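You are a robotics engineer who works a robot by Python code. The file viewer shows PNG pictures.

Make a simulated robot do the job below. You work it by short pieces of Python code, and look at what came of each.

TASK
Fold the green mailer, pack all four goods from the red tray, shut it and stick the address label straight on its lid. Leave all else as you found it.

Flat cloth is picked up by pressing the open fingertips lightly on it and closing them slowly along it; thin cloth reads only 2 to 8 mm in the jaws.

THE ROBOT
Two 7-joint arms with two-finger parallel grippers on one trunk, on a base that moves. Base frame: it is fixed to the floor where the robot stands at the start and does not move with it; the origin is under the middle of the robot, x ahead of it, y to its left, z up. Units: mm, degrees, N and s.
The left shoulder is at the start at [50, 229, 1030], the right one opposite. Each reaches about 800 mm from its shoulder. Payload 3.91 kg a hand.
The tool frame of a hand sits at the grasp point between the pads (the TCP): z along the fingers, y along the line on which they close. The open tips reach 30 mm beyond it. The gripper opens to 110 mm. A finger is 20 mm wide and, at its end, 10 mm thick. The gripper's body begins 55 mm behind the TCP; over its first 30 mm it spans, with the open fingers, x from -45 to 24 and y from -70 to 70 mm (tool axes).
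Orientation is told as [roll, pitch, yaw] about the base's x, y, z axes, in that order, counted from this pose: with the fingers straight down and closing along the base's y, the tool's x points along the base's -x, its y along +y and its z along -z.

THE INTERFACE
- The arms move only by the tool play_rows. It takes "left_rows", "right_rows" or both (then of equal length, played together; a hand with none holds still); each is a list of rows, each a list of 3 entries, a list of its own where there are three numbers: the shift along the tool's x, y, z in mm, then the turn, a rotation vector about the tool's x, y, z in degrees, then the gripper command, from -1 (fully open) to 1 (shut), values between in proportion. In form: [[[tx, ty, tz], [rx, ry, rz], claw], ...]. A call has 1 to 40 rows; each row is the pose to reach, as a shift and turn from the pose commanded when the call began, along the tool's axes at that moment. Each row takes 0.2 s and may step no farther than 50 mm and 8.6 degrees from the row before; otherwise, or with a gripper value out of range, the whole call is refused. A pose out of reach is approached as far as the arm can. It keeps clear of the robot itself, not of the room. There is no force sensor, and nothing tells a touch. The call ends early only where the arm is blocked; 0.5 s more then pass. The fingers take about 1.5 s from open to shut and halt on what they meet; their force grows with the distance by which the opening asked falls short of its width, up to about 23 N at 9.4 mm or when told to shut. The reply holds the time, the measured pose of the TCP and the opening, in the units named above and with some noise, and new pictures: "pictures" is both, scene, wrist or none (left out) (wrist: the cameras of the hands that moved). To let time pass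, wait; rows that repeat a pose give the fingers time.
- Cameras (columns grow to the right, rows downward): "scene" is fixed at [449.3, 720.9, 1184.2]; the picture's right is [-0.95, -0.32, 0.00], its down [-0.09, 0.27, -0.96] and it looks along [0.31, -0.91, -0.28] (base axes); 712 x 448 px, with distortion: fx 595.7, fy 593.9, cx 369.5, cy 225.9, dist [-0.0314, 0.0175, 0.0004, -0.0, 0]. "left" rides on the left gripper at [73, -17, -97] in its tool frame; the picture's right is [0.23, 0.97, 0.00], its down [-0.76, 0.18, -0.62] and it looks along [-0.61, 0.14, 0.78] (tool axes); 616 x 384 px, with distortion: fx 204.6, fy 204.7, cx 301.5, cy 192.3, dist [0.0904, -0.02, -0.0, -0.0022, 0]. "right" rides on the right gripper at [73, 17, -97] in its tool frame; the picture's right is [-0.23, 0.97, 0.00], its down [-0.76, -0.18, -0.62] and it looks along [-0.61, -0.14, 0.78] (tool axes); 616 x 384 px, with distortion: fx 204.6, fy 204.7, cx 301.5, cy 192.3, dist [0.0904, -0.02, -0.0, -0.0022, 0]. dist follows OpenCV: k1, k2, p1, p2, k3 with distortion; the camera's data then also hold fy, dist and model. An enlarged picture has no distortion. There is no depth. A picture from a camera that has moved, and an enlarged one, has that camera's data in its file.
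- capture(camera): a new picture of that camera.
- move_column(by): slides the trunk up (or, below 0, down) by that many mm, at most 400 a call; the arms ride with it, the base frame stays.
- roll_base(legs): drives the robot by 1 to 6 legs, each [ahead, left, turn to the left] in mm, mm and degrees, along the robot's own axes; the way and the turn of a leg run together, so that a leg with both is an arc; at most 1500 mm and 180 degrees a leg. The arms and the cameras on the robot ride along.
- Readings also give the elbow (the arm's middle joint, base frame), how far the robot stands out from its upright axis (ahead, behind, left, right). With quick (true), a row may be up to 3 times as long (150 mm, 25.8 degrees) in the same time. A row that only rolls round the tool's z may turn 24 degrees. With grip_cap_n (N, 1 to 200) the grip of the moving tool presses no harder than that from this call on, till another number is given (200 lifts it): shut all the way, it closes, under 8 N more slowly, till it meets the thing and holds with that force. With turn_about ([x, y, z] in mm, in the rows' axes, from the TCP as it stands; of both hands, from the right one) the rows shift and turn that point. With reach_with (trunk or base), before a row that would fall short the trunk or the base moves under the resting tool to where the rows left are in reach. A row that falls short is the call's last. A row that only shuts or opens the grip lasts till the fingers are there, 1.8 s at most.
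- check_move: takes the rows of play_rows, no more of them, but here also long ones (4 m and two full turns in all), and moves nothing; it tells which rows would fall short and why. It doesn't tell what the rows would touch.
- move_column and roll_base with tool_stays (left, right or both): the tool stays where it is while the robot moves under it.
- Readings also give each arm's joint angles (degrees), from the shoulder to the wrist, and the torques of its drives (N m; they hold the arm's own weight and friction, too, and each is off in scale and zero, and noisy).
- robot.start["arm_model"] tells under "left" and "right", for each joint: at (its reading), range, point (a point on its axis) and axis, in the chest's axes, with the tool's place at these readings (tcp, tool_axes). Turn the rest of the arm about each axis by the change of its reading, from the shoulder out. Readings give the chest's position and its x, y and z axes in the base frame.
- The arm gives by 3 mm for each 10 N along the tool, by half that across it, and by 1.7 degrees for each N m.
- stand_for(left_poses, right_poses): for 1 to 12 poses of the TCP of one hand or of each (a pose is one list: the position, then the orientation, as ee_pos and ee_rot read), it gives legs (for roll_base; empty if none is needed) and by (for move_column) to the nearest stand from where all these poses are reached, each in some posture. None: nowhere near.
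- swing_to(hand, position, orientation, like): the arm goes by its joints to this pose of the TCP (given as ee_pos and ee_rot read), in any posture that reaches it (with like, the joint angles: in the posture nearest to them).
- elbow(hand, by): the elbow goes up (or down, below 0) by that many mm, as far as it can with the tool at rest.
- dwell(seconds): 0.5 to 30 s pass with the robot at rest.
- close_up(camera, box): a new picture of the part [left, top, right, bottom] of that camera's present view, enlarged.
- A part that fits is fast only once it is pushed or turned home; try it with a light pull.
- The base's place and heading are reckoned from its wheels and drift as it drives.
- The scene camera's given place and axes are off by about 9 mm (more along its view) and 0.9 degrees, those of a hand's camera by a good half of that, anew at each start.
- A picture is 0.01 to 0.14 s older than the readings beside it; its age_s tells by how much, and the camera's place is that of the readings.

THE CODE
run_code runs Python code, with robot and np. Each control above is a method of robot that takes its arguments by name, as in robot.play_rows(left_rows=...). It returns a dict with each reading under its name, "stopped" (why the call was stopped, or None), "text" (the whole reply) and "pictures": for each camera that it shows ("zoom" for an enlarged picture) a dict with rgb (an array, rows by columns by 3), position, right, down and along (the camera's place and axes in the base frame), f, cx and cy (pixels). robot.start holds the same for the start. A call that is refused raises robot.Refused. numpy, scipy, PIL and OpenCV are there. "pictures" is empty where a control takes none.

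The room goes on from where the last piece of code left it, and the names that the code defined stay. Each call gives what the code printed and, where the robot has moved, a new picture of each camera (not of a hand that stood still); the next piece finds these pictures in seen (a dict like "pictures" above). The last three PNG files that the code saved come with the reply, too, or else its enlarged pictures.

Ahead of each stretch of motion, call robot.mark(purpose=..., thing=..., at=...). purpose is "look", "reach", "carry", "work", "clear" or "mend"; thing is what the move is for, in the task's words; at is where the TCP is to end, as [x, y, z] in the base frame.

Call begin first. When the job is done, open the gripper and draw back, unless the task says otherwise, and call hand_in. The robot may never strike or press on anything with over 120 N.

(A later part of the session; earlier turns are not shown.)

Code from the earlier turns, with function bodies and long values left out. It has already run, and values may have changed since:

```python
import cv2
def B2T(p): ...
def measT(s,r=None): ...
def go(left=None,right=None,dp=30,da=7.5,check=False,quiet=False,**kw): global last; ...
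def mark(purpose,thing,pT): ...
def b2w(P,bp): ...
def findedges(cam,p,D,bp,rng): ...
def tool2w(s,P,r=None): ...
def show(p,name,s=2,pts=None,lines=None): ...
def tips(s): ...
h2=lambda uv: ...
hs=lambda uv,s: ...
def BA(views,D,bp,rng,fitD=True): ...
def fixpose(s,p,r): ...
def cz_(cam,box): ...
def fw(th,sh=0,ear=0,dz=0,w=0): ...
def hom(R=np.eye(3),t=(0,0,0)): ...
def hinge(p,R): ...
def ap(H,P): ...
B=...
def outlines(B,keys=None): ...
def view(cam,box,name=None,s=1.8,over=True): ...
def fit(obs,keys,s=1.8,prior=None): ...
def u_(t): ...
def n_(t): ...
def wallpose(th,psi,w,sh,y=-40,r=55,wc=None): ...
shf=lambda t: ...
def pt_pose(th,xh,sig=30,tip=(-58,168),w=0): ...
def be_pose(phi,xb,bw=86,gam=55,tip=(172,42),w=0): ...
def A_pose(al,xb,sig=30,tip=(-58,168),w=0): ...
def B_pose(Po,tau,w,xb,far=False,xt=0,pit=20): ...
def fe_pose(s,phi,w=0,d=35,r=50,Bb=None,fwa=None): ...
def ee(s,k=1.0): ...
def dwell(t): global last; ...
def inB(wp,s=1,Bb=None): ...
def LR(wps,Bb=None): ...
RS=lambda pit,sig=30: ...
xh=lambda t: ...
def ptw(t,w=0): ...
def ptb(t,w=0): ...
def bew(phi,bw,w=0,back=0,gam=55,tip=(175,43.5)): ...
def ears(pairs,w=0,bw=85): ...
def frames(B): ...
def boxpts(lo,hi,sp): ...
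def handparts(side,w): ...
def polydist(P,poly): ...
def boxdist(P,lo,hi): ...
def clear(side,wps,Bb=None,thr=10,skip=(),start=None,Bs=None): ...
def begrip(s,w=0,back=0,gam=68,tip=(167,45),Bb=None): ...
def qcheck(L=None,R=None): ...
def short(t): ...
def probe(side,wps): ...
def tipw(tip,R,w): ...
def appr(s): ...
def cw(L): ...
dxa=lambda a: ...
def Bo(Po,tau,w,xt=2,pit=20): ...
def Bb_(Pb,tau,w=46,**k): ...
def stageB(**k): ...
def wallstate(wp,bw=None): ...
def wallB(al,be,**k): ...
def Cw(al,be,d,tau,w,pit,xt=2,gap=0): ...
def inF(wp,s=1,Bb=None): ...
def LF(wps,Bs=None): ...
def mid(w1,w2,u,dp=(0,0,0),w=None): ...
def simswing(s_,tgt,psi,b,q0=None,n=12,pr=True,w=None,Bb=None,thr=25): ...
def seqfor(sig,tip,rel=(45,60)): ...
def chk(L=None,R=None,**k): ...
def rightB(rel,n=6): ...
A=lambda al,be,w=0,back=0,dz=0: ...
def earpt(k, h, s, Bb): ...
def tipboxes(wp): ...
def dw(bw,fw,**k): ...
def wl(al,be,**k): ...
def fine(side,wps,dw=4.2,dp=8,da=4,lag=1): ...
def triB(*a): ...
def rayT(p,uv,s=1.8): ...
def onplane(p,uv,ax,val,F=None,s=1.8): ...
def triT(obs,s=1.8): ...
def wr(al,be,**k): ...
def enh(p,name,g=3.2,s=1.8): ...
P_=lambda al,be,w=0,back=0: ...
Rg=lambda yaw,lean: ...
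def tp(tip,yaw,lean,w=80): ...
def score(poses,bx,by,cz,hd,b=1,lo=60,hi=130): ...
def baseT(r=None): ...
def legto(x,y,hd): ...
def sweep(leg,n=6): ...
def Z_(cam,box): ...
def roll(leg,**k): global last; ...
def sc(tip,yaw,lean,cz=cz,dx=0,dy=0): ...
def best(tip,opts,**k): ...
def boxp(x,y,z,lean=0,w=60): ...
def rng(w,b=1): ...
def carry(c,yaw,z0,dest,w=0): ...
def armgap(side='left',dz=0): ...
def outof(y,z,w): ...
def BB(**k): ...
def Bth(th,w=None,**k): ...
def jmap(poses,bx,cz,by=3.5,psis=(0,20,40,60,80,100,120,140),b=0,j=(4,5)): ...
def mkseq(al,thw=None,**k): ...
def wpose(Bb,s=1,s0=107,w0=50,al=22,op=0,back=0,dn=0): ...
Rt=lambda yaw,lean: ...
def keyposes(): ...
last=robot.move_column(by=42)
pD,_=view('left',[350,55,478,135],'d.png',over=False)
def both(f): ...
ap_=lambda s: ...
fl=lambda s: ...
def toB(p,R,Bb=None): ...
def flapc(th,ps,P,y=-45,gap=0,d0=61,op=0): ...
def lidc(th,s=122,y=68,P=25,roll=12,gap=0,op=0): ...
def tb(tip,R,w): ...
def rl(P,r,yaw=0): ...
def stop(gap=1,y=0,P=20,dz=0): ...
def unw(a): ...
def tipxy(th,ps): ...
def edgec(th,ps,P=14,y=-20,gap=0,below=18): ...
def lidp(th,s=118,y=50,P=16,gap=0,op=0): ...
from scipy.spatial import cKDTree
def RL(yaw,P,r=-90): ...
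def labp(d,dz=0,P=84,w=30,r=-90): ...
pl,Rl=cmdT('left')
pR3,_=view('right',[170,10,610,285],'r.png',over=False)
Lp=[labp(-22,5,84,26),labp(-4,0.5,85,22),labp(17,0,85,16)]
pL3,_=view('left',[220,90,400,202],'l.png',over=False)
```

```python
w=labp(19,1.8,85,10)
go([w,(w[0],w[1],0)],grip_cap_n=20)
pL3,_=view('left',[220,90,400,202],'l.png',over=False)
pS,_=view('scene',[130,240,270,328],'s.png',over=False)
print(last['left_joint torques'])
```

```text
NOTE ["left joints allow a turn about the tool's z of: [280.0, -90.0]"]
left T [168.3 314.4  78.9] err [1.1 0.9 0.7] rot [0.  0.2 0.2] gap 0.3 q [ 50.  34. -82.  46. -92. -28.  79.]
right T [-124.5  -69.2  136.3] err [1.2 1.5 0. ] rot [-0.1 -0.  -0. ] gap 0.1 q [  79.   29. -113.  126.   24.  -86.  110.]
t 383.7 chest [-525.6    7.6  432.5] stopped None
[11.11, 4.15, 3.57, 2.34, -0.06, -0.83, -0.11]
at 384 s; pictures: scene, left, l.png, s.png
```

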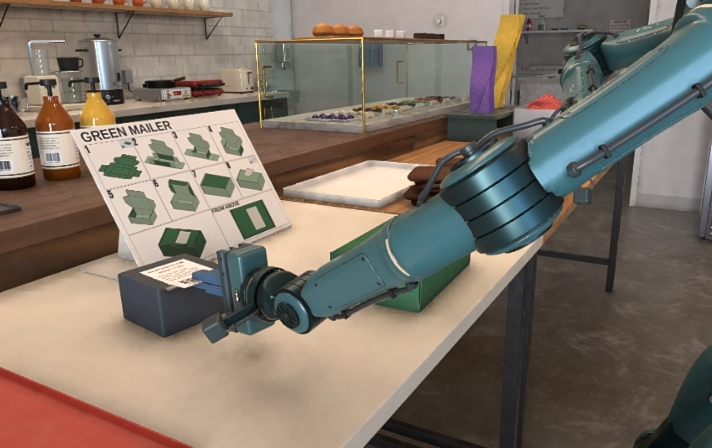

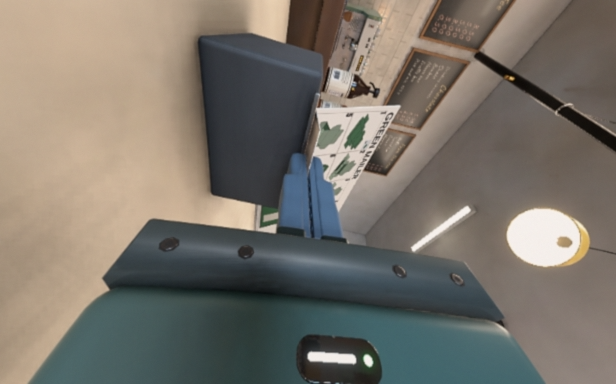

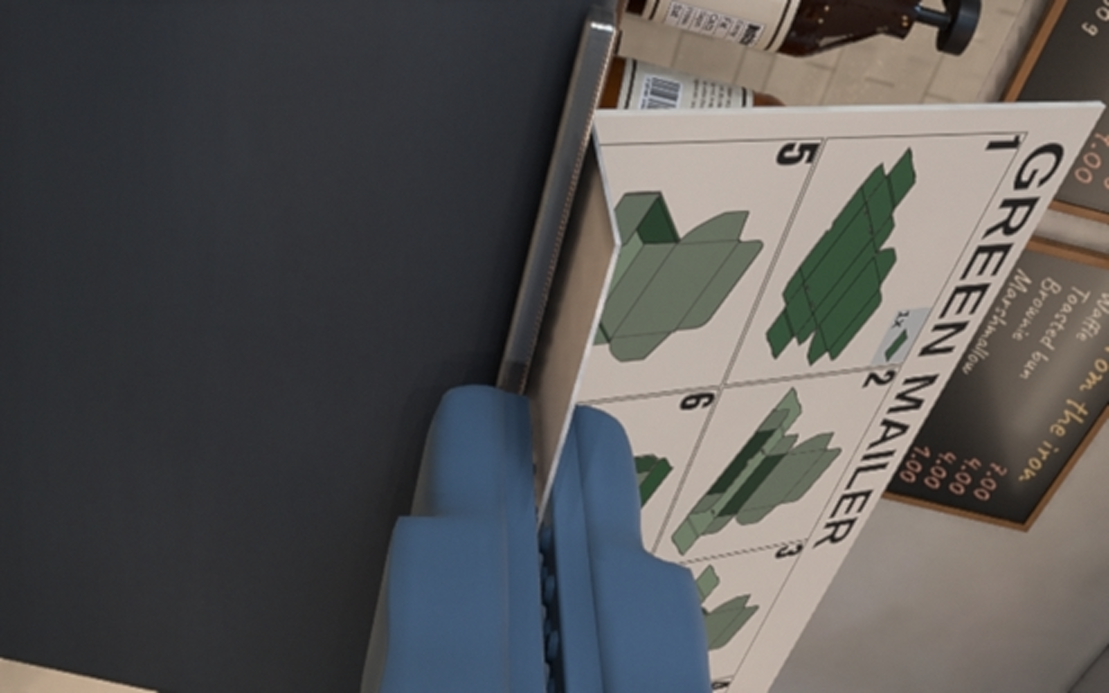

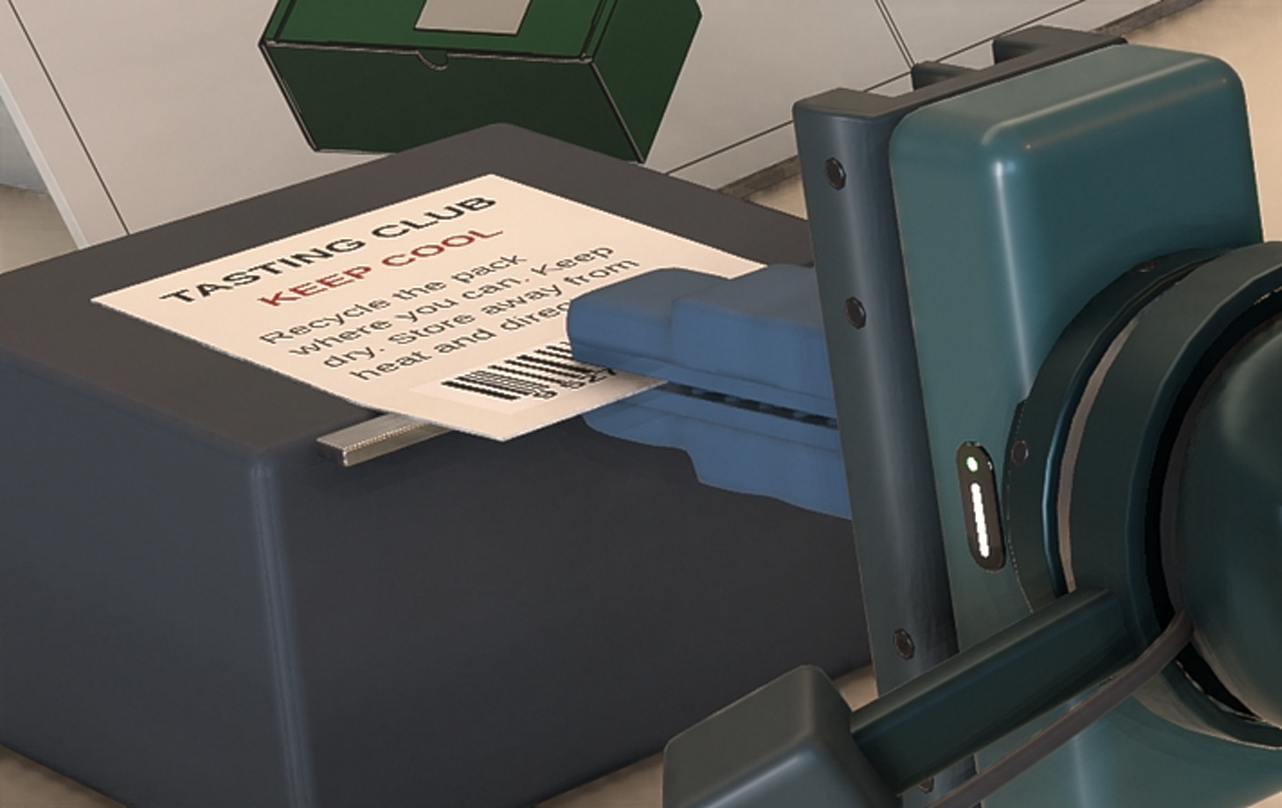

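```python
mark('carry','address label, off the dispenser',labp(20,45,78,0)[0])
go([labp(20,8,84,0),labp(21,15,82,0),labp(22,22,80,0)],dp=8)
pL3,_=view('left',[200,30,440,180],'l.png',over=False)
pS,_=view('scene',[110,225,270,340],'s.png',over=False)
print(last['left_joint torques'])
```

```text
NOTE ["left joints allow a turn about the tool's z of: [250.0, -110.0]"]
left T [169.2 313.4 100.8] err [-1.3  0.4 -0.2] rot [ 0.1 -0.2 -0.2] gap 0.2 q [ 51.  38. -77.  55. -82. -19.  65.]
right T [-124.6  -69.1  136.4] err [1.1 1.6 0.1] rot [-0.1 -0.  -0. ] gap 0.1 q [  79.   29. -113.  126.   24.  -86.  110.]
t 385.0 chest [-525.8    7.6  432.5] stopped None
[13.27, 3.55, 4.46, 2.55, -0.16, -0.9, 0.06]
at 385 s; pictures: scene, left, l.png, s.png
```

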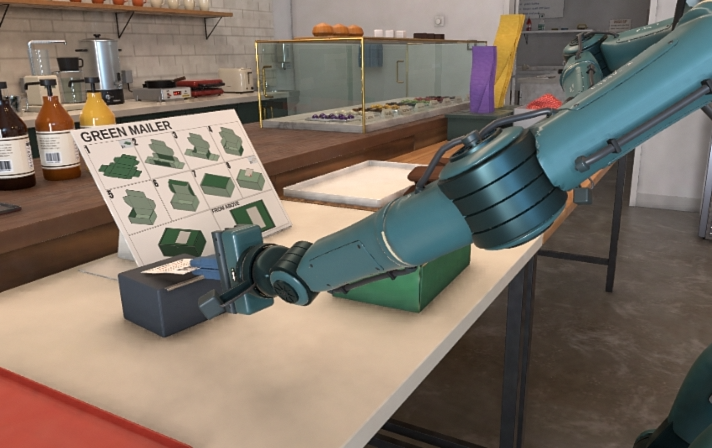

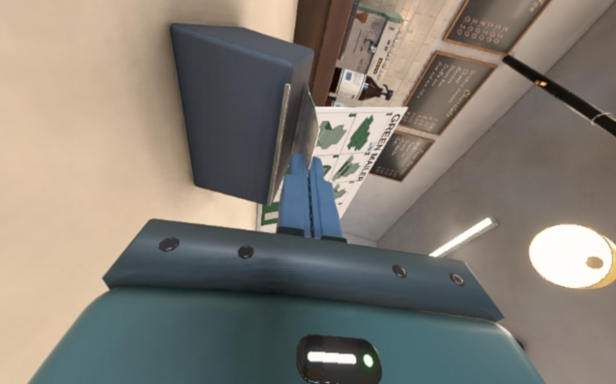

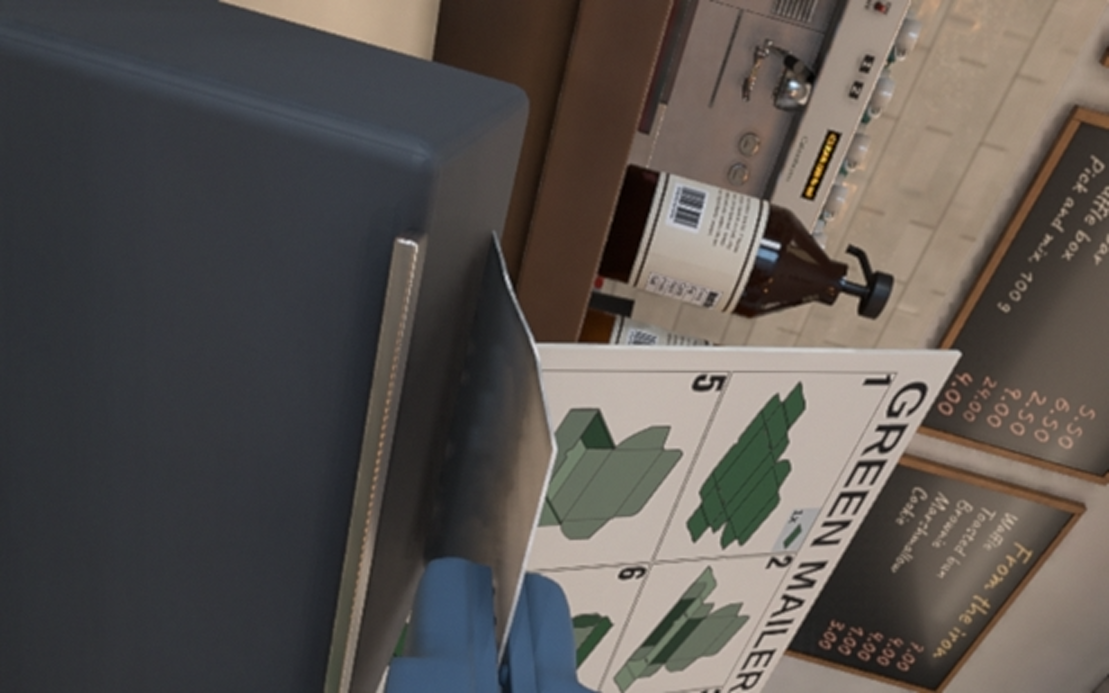

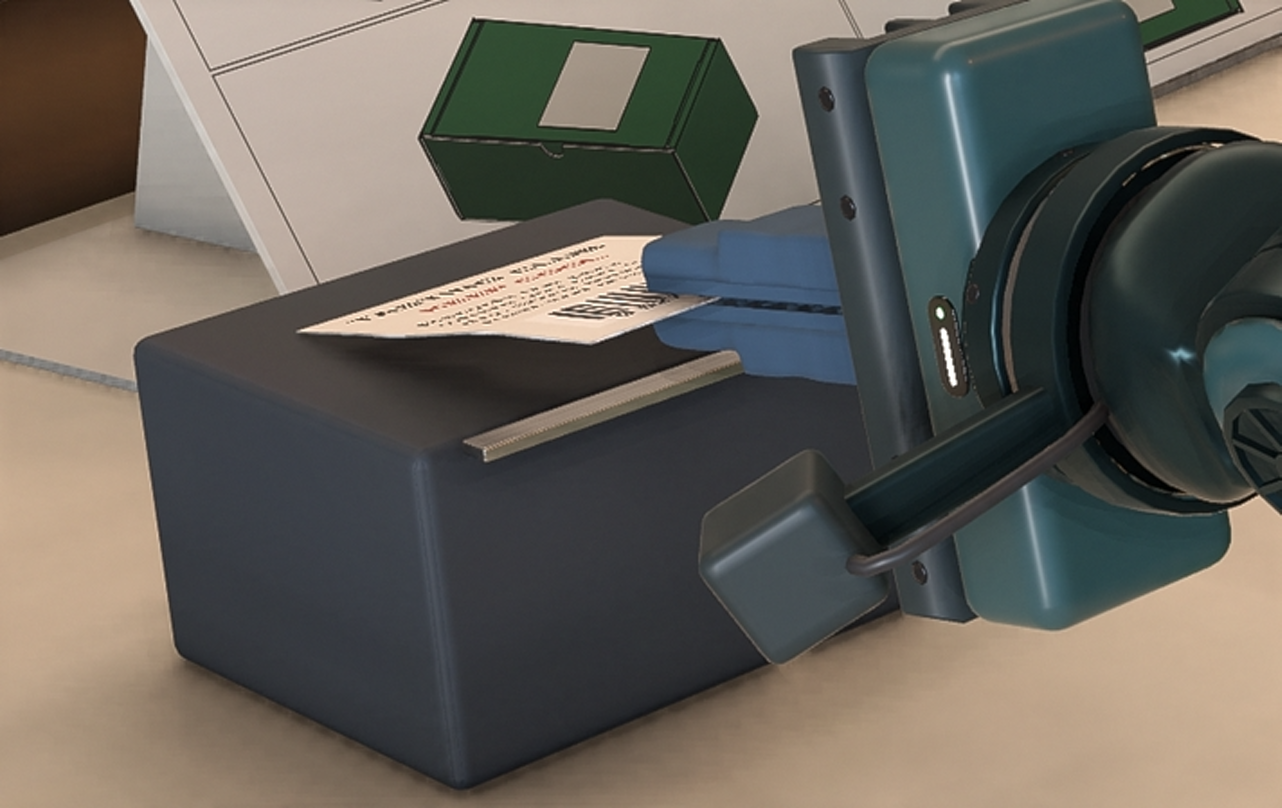

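```python
go([labp(22,32,80,0),labp(18,44,81,0),labp(4,54,82,0)],dp=12)
pL3,_=view('left',[200,30,440,180],'l.png',over=False)
pS,_=view('scene',[110,205,280,340],'s.png',over=False)
pR3,_=view('right',[440,80,616,190],'r.png',over=False)
```

```text
NOTE ["left joints allow a turn about the tool's z of: [250.0, -360.0]"]
left T [151.  314.1 133.2] err [-1.6 -1.8  1.2] rot [0.2 0.1 0.2] gap 0.2 q [ 50.  44. -75.  67. -66. -21.  49.]
right T [-124.6  -69.1  136.4] err [1.1 1.6 0.1] rot [-0.1 -0.  -0. ] gap 0.1 q [  79.   29. -113.  126.   24.  -86.  110.]
t 387.1 chest [-525.8    7.6  432.5] stopped None
at 387 s; pictures: scene, left, l.png, s.png, r.png
```

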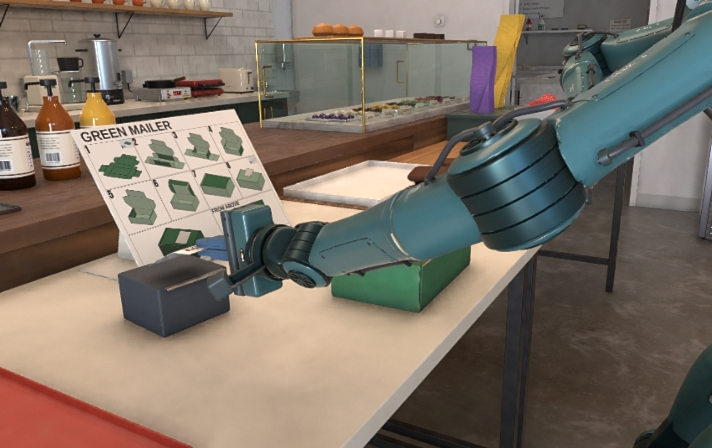

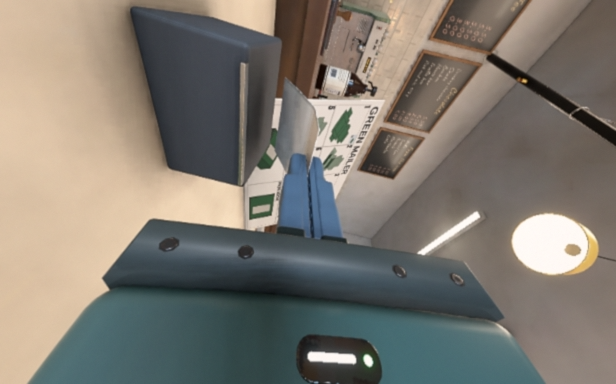

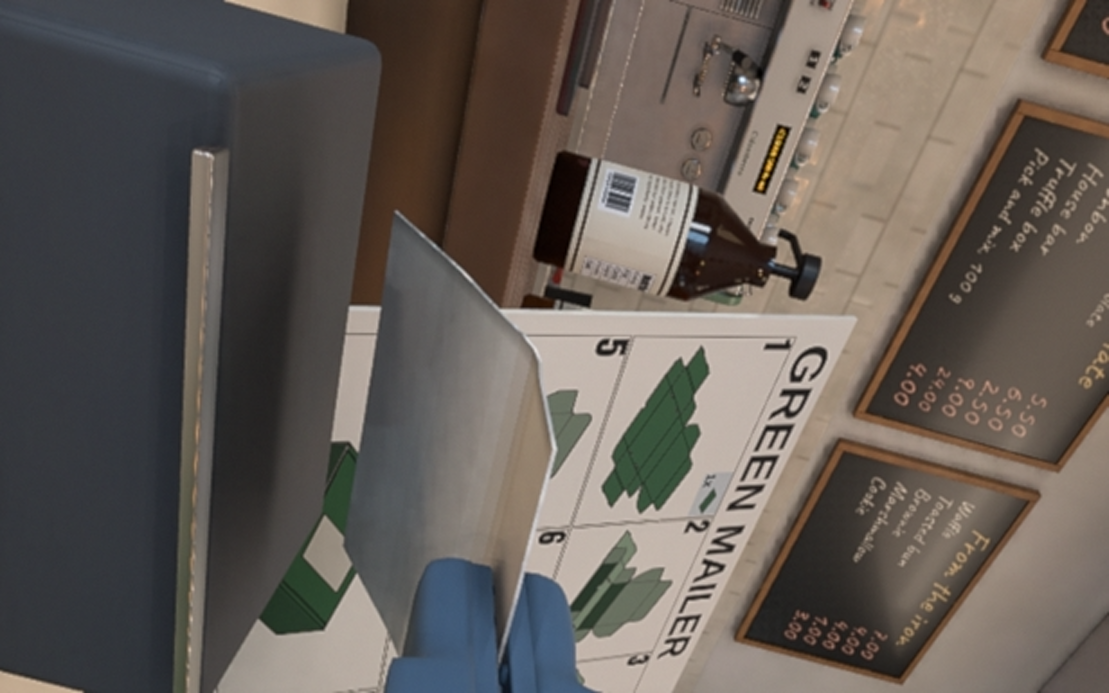

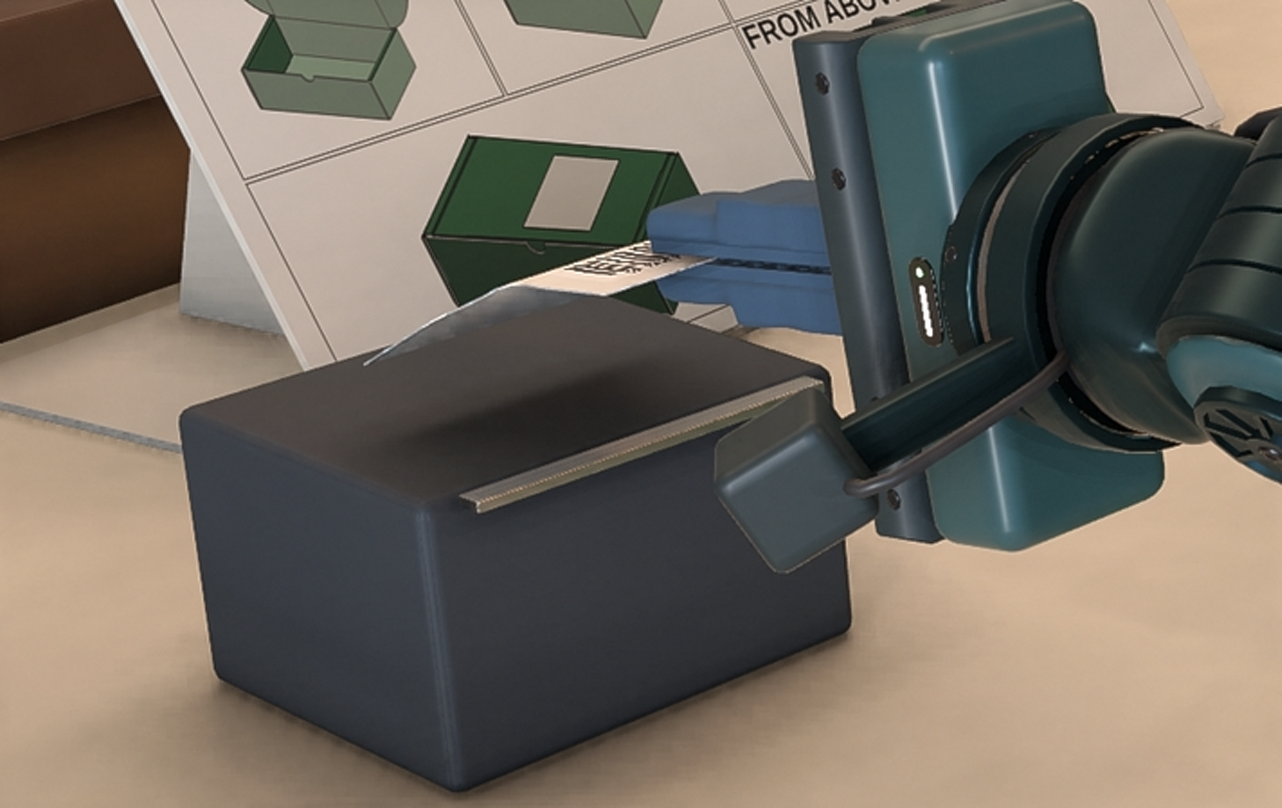

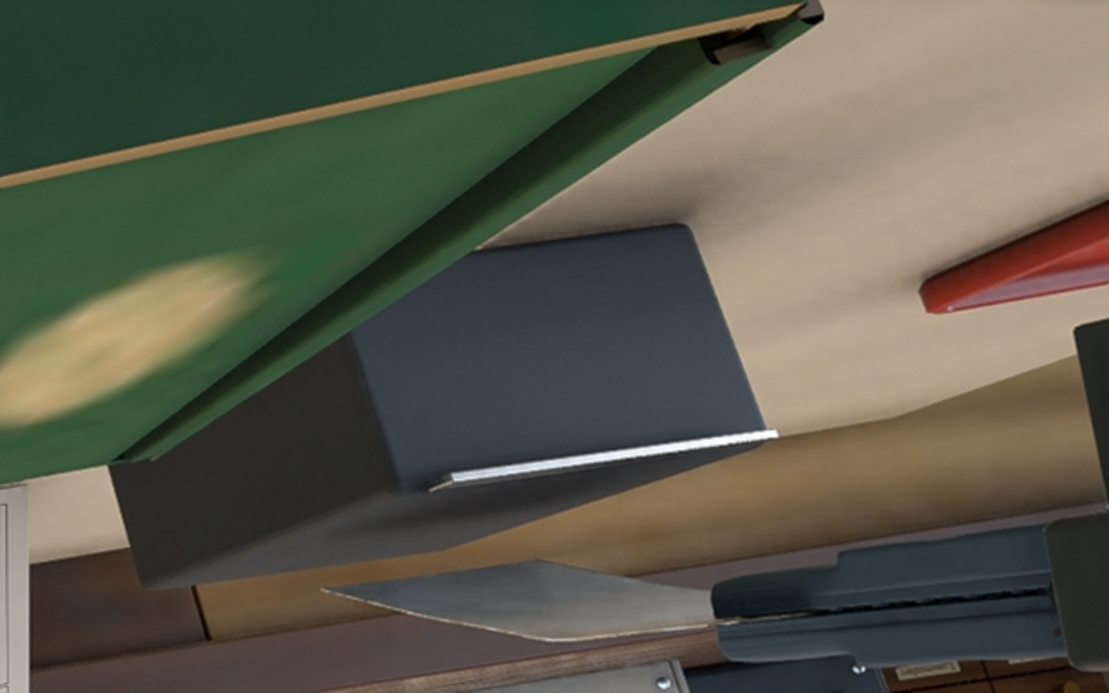

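```python
p_,R_=measT('left')
for n,o in [('nl',[(pL3,(556,452)),(pS,(605,296))]),('h1l',[(pL3,(538,355)),(pS,(505,287))]),('fl',[(pL3,(397,211)),(pS,(364,365)),(pR3,(540,560))]),('fr',[(pL3,(345,543)),(pR3,(321,589))])]:
    X,r=triT(o);print(n,X,r,'tool',(X-p_)@R_)
pC,_=view('left',[243,186,283,226],'c.png',over=False)
pC2,_=view('right',[355,155,425,200],'c2.png',over=False)
pR4,_=view('right',[230,0,590,225],'r.png',over=False)
```

```text
nl [163.  351.3 131.3] [0.5, 0.5] tool [38.6 -1.1  6.1]
h1l [201.6 344.3 126. ] [1.3, 1.3] tool [37.8 -0.9 45.7]
fl [265.6 334.5  92.5] [0.5, 0.4, 0.0] tool [ 38.1 -25.  114.5]
fr [255.  260.3  92.1] [0.3, 0.3] tool [-36.8 -24.9 115.9]
at 387 s; pictures: c.png, c2.png, r.png
```

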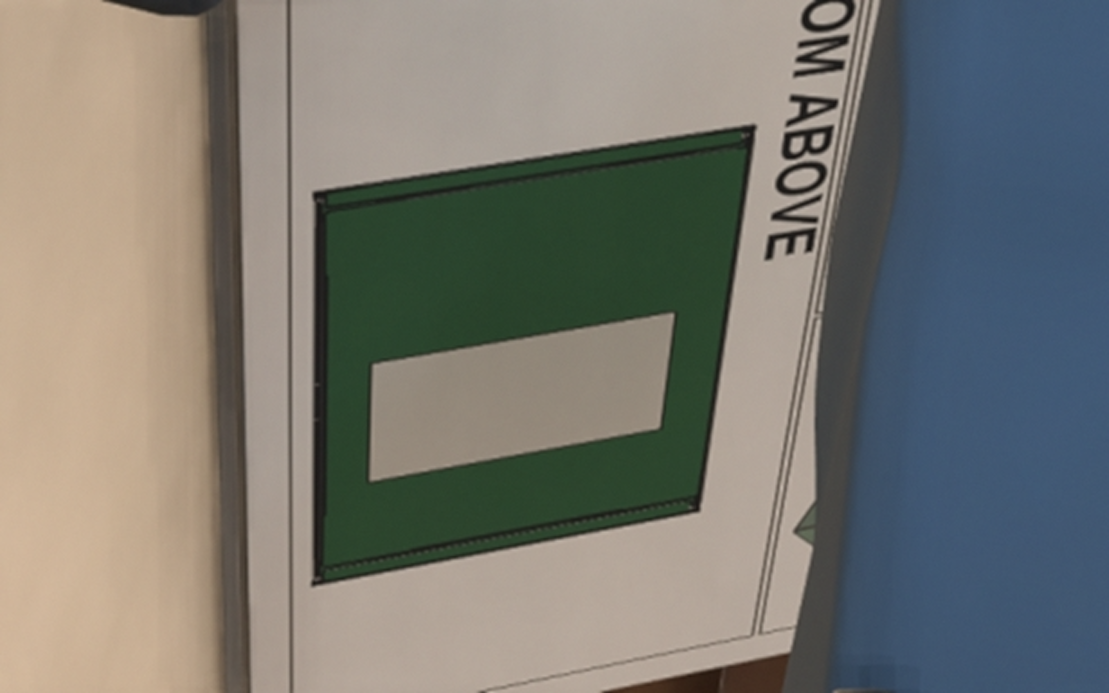

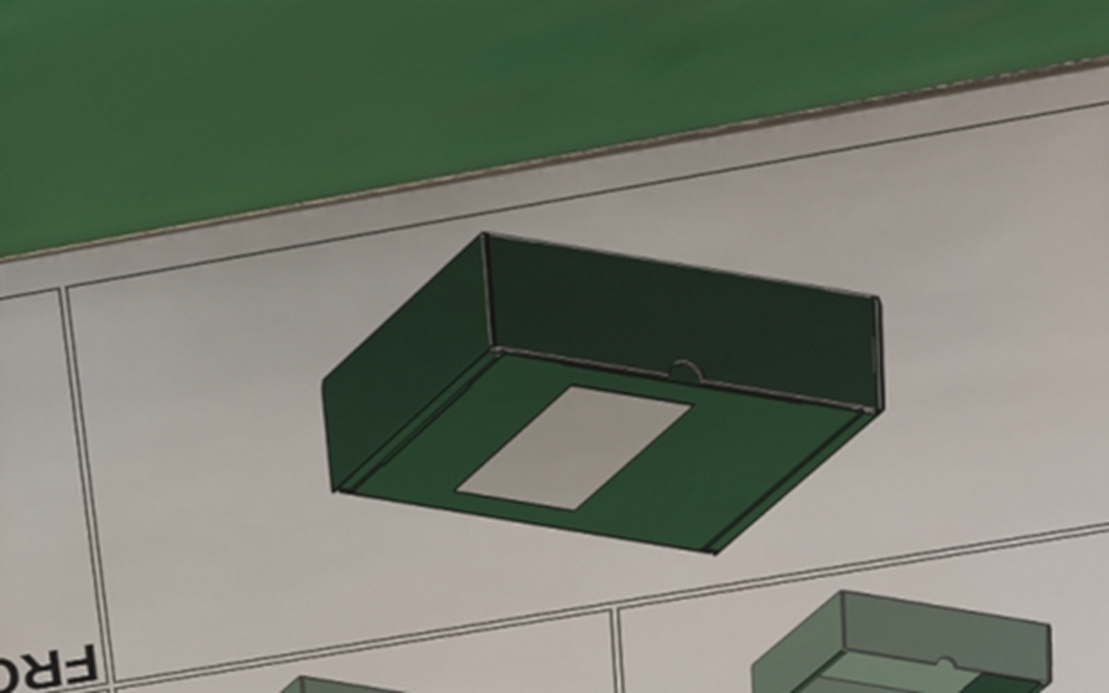

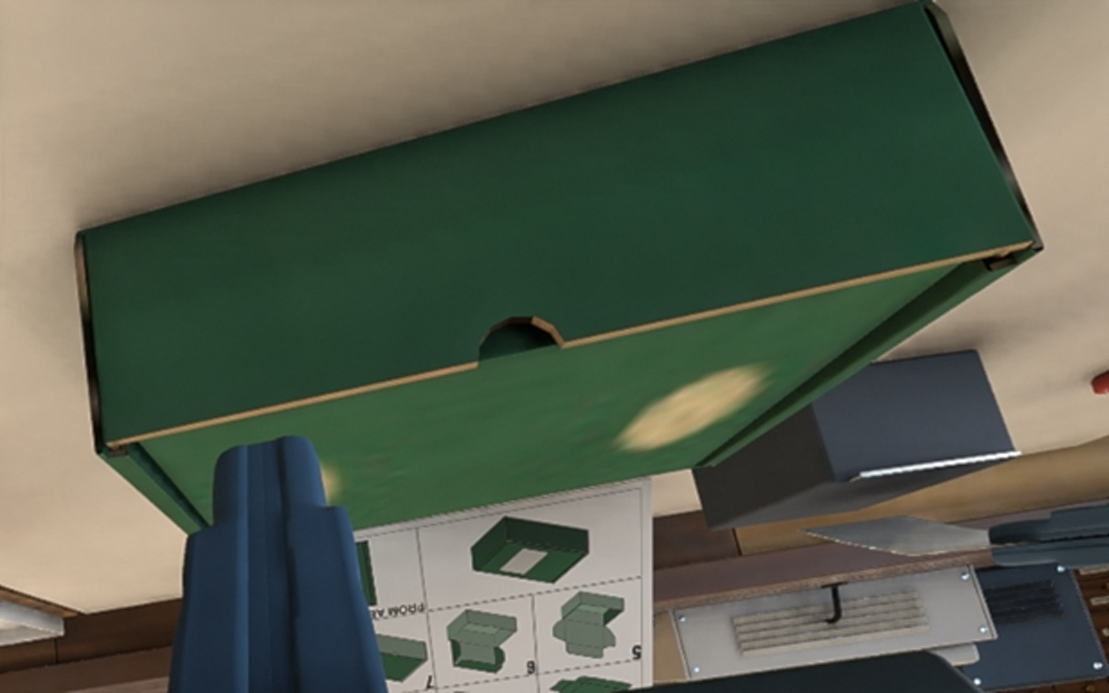

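```python
Hm=cv2.getPerspectiveTransform(np.float32([(315,192),(755,126),(699,512),(313,585)]),np.float32([(-78,121.3),(78,121.3),(78,-121.3),(-78,-121.3)]))
Lc=cv2.perspectiveTransform(np.float32([[(372,364),(675,311),(661,428),(370,482)]]),Hm)[0];print(Lc,Lc.mean(0))
B.update(lid=90.5,flap=88,wL=89,wR=89)
O=[(pR4,'fw',(-152.5,-117,0.3),(106,443)),(pR4,'fw',(-152.5,117,0.3),(1030,240)),(pR4,'floor',(-77.5,-119,1),(82,231)),(pR4,'floor',(-77.5,119,1),(926,2)),(pR4,'oL',(78,197,0.3),(694,468)),(pR4,'oL',(-77,197,0.3),(1043,247)),(pR4,'oR',(-77,-197,0.3),(96,452))]
fit(O,['x','y','yaw','fw'])
_=view('right',[230,0,590,225],'r.png');_=view('scene',[320,190,510,325],'s.png')
print('logo',[ap(np.linalg.inv(frames(B)['floor']),onplane(pR4,u,2,77)) for u in [(620,443),(765,372),(668,405),(720,412)]])
```

```text
[[-57.   17.3]
 [ 56.8  18.6]
 [ 57.1 -56.7]
 [-56.6 -57.8]] [  0.1 -19.6]
{'x': 14.8, 'y': 1.9, 'yaw': 0.8, 'fw': 87.1} res mm [-0.7 -1.6  0.8  1.9 -1.8 -5.  -1.2 -1.   6.9  0.  -3.2  4.1  0.  -0.7]
logo [array([17.8, 60.8, 77. ]), array([-29.9,  87.1,  77. ]), array([-16.1,  63.9,  77. ]), array([ 2.4, 89.9, 77. ])]
at 387 s; pictures: r.png, s.png
```

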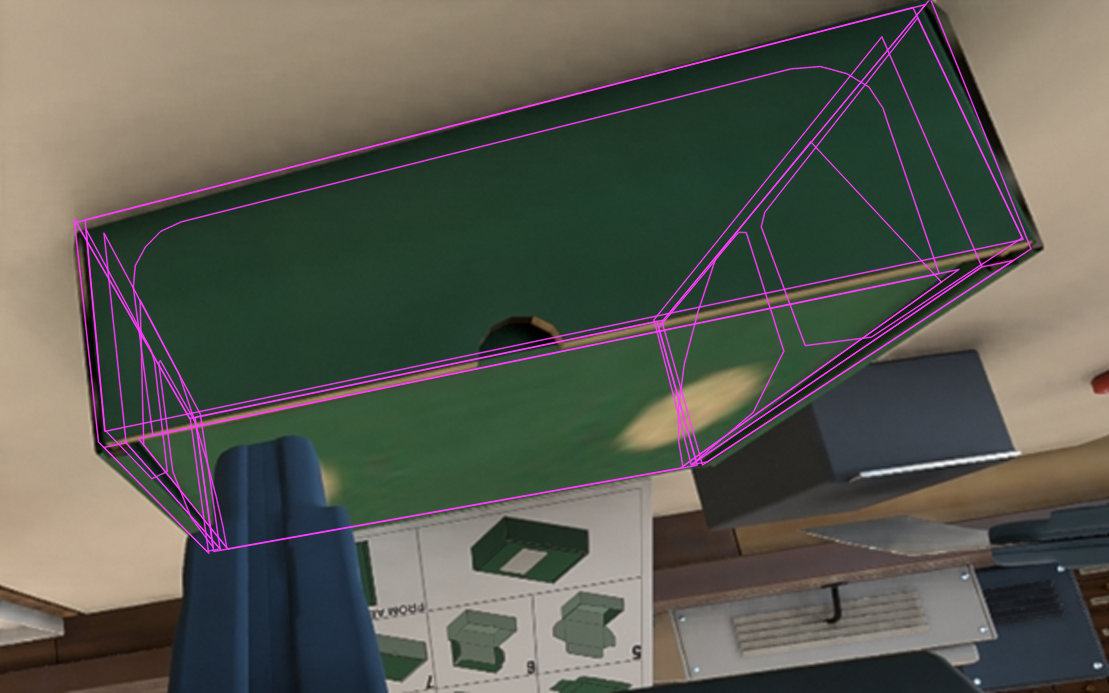

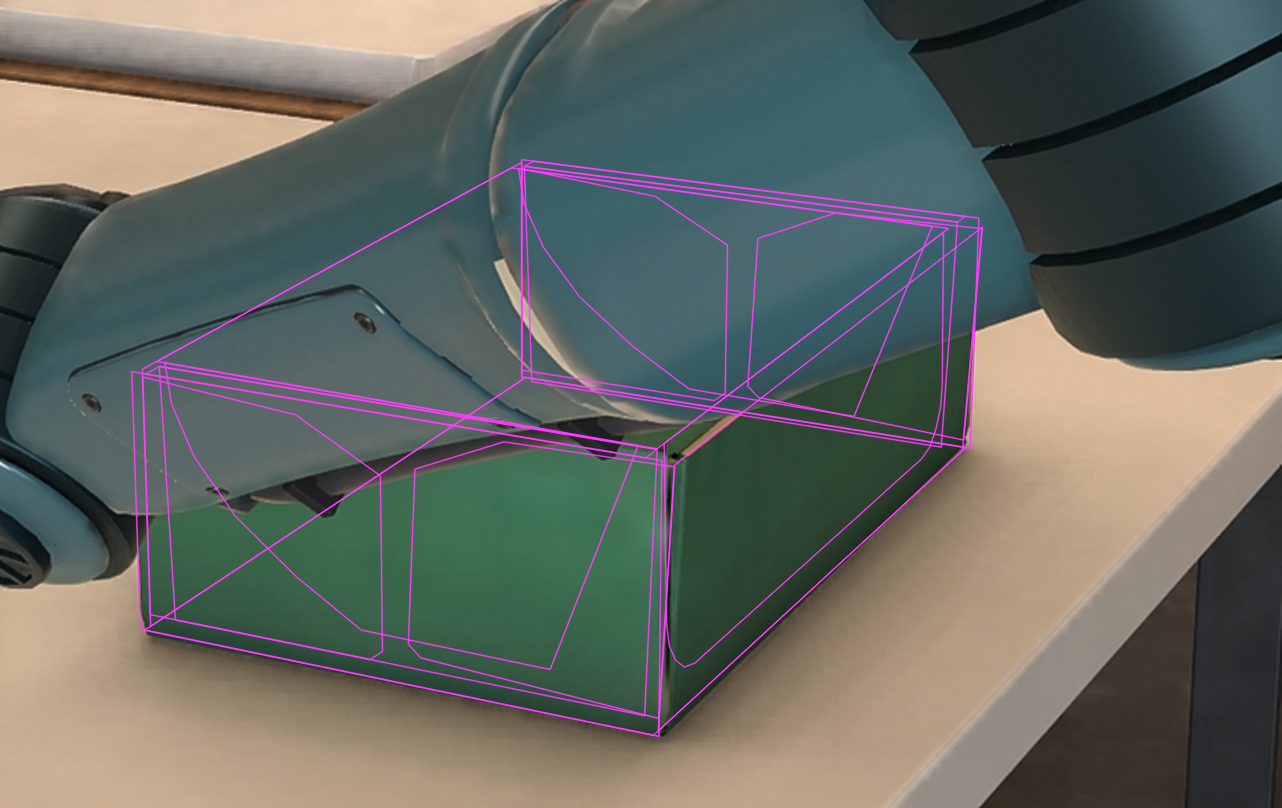

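```python
B.update(x=13.8,y=3.0,yaw=1.2,fw=88)
LY=-17.5
def lay(x,z,P=82,op=0,y=LY): return tb((x,y-0.7,z),RL(0,P),op)
def dab(x,dz,y=LY,P=8,op=28):
    R=Rt(0,P);c=R@[7,0,27.]
    return (*toB(np.array([x,y,77.3+3+dz])-c,R),op)
Lp=[tipw((120,285,150),RL(-8,82),0),tipw((30,190,162),RL(-4,82),0),tipw((-12,80,152),RL(0,82),0),lay(-23.7,140,y=0),lay(-23.7,124)]
Rp=[tb((-110,-110,140),Rt(0,34),28),tb((-70,-135,160),Rt(0,24),28),tb((-10,-130,160),Rt(0,15),28),dab(30,62,y=-108,P=10),dab(38,50,y=-92)]
print(qcheck(Lp+[lay(-32,91),lay(-32,91),lay(-70,91)],Rp+[dab(38,50,y=-92),dab(38,20),dab(38,0)]))
clear('left',Lp+[lay(-32,91)],thr=25);clear('right',Rp+[dab(38,22),dab(38,0)],thr=20)
def hgap(a,b):
    XL=np.concatenate(list(handparts('left',a[2]).values()))@a[1].T+a[0];XR=np.concatenate(list(handparts('right',b[2]).values()))@b[1].T+b[0]
    return cKDTree(XR).query(XL)[0].min().round()
print([hgap(a,b) for a,b in zip(Lp,Rp)],hgap(lay(-32,91),dab(38,0)),hgap(lay(-32,91,op=14),dab(38,20)))
```

```text
every row is in reach
left clear: {('f-', 'lid'): (3.1, 6.0), ('f-', 'fw'): (7.5, 6.0), ('f-', 'flap'): (6.1, 6.0), ('f+', 'lid'): (13.9, 6.0), ('f+', 'fw'): (22.4, 6.0), ('f+', 'flap'): (21.1, 6.0)}
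right clear: {('f+', 'lid'): (0.0, 7.0), ('f-', 'lid'): (0.0, 7.0)}
[np.float64(309.0), np.float64(215.0), np.float64(107.0), np.float64(42.0), np.float64(42.0)] 38.0 48.0
at 387 s; pictures: scene
```

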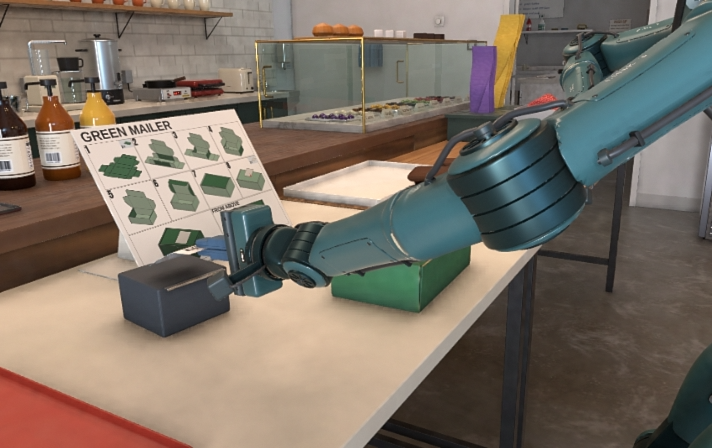

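```python
Lp[-1]=lay(-23.7,128)+(3,)
mark('carry','address label, onto the lid',lay(-32,91)[0])
go(Lp,Rp,dp=28,da=6)
pL3,_=view('left',[150,20,450,208],'l.png')
pR3,_=view('right',[200,20,560,245],'r.png')
pS,_=view('scene',[320,190,510,325],'s.png')
```

```text
NOTE ["left joints allow a turn about the tool's z of: [230.0, -180.0]", "right joints allow a turn about the tool's z of: [120.0, -220.0]"]
left T [-41.5 -15.4 131. ] err [-2.2  0.9 -1.2] rot [ 0.1 -0.1 -0.1] gap 0.2 q [ 40.  11. -87.  93. -42. -83.   4.]
right T [ 57.5 -86.9 157.7] err [ 0.6  1.2 -0.3] rot [-0.   0.1  0.2] gap 28.0 q [  86.   18. -101.   67.   85.  -72.   50.]
t 391.4 chest [-526.     6.3  434.2] stopped None
at 391 s; pictures: scene, right, left, l.png, r.png, s.png
```

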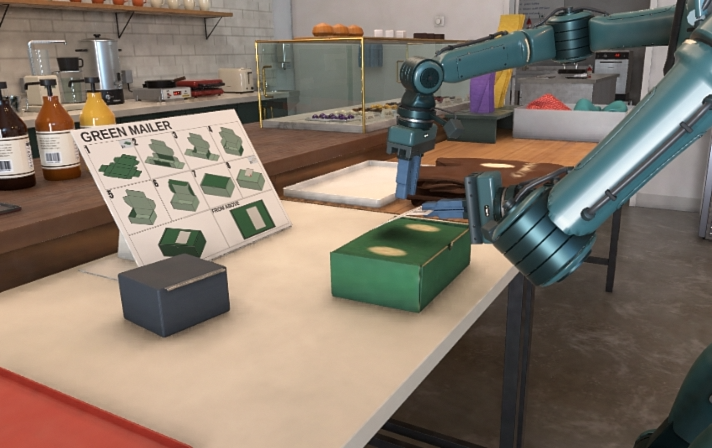

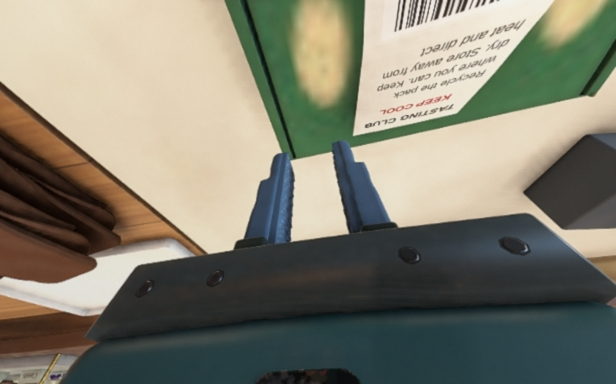

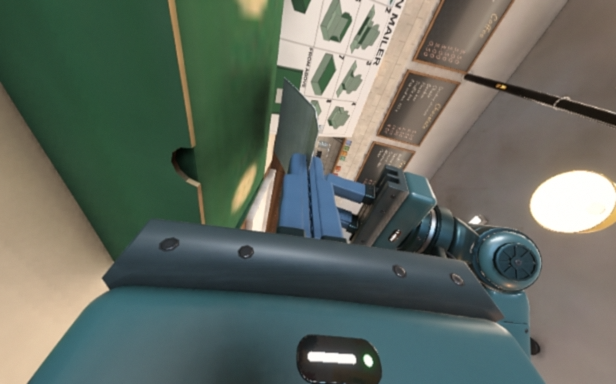

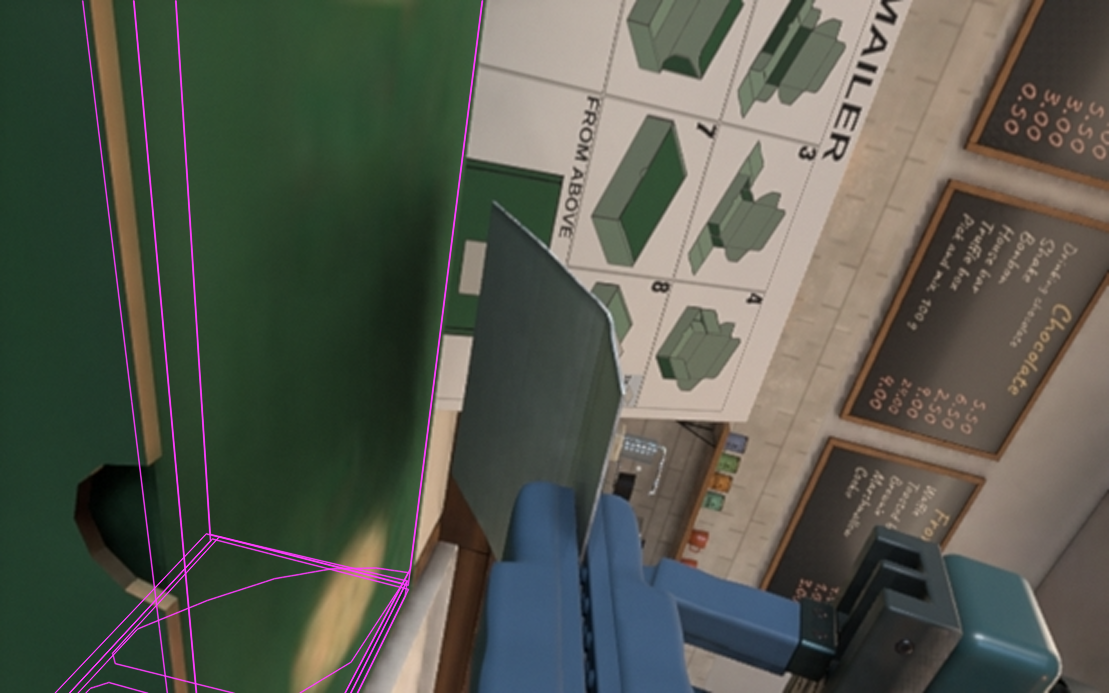

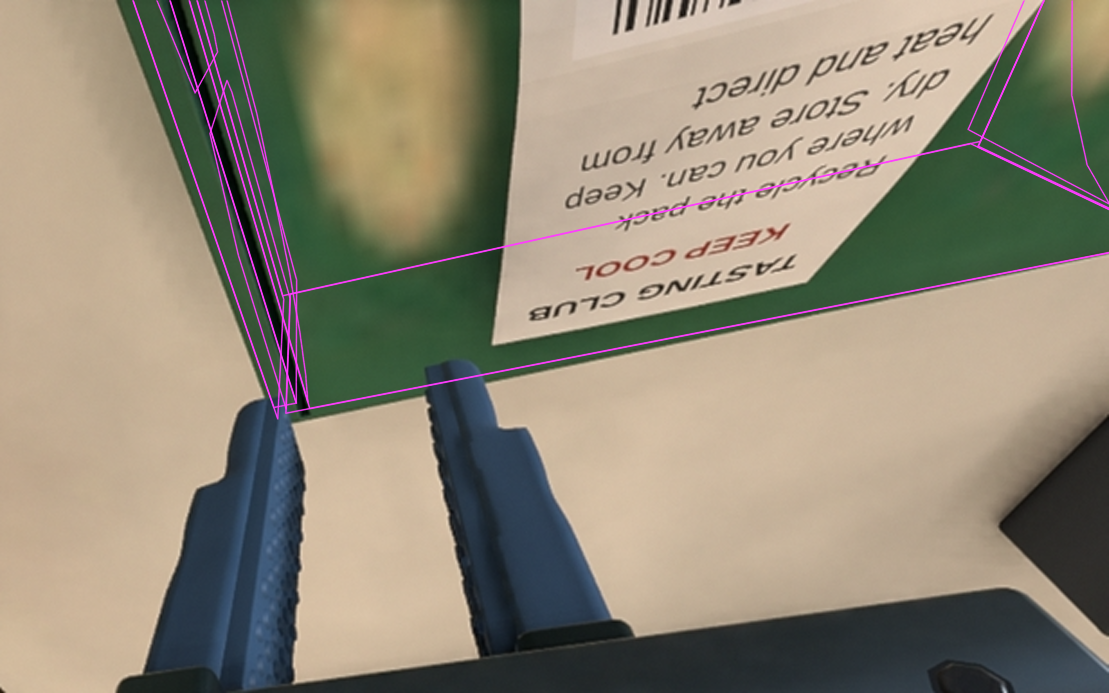

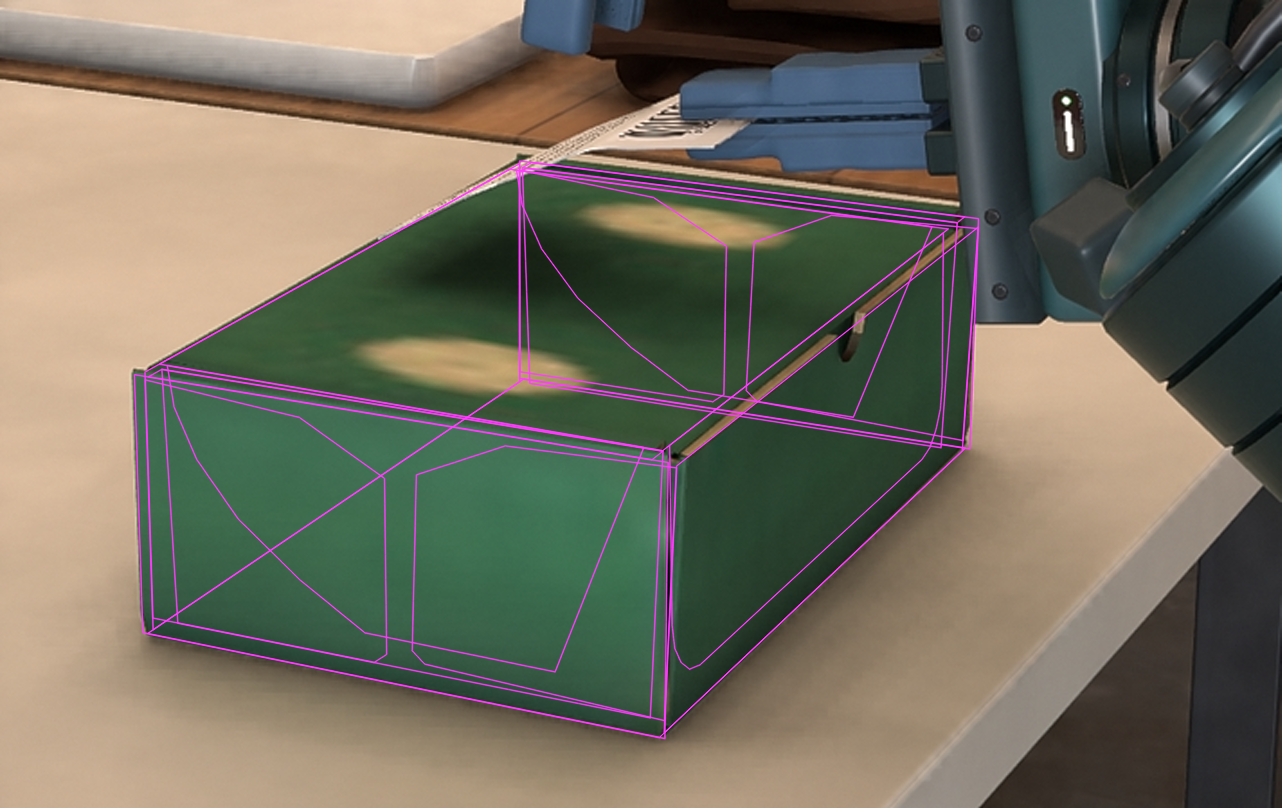

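```python
F0=np.linalg.inv(frames(B)['floor'])
fr=triT([(pR3,(492,346)),(pL3,(453,473))]);fl=triT([(pR3,(807,283)),(pL3,(493,201))]);print(ap(F0,fr[0]),fr[1],ap(F0,fl[0]),fl[1])
zf=(fr[0][2]+fl[0][2])/2
a,b=[ap(F0,onplane(pR3,u,2,zf)) for u in [(492,346),(807,283)]];print('label edge',a,b,np.degrees(np.arctan2(a[0]-b[0],b[1]-a[1])))
a,b=[ap(F0,onplane(pR3,u,2,77.3)) for u in [(310,419),(1105,257)]];print('back edge',a,b,np.degrees(np.arctan2(a[0]-b[0],b[1]-a[1])))
a,b=[ap(F0,onplane(pR3,u,2,78.8)) for u in [(117,0),(264,398)]];print('right side',a,b,np.degrees(np.arctan2(b[1]-a[1],b[0]-a[0])))
print('logo inner',ap(F0,onplane(pR3,(484,60),2,77.3)),'elbow',B2T(last['left_elbow']))
```

```text
[ 58.5 -56.7  89.8] [0.3, 0.3] [59.1 19.4 89.2] [0.2, 0.2]
label edge [ 59.  -56.4  89.5] [59.  19.4 89.5] -0.04079313001703729
back edge [  80.  -110.1   77.3] [ 77.2 101.6  77.3] 0.7542741488877871
right side [ -27.  -122.4   78.8] [  68.2 -121.2   78.8] 0.6823910402090633
logo inner [ -1.3 -53.4  77.3] elbow [-274.4  274.   197.6]
at 391 s; pictures: none, as the robot has not moved
```

```python
B.update(yaw=1.85,x=14.1);LY=-14.8
def lay(x,z,P=82,op=0): return tb((x,LY-0.2,z),RL(0,P),op)
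Lp=[lay(-26.5,122),lay(-26.8,117),lay(-27.2,114),lay(-29.4,108),lay(-31.5,102.5),lay(-33.4,96.5),lay(-34.3,92)]
go(Lp)
pL3,_=view('left',[150,20,450,208],'l.png',over=False)
pR3,_=view('right',[200,0,560,225],'r.png',over=False)
pS,_=view('scene',[350,205,490,293],'s.png',over=False)
```

```text
NOTE ["left joints allow a turn about the tool's z of: [230.0, -180.0]"]
left T [-48.6 -16.1  96.2] err [ 0.8 -2.1  0. ] rot [ 0.  -0.2 -0. ] gap 0.2 q [ 37.  10. -89.  88. -46. -83.   8.]
right T [ 57.5 -87.2 157.7] err [ 0.6  0.9 -0.3] rot [-0.   0.1  0.2] gap 28.0 q [  86.   18. -101.   67.   85.  -72.   50.]
t 393.1 chest [-526.1    6.2  434.2] stopped None
at 393 s; pictures: scene, left, l.png, r.png, s.png
```

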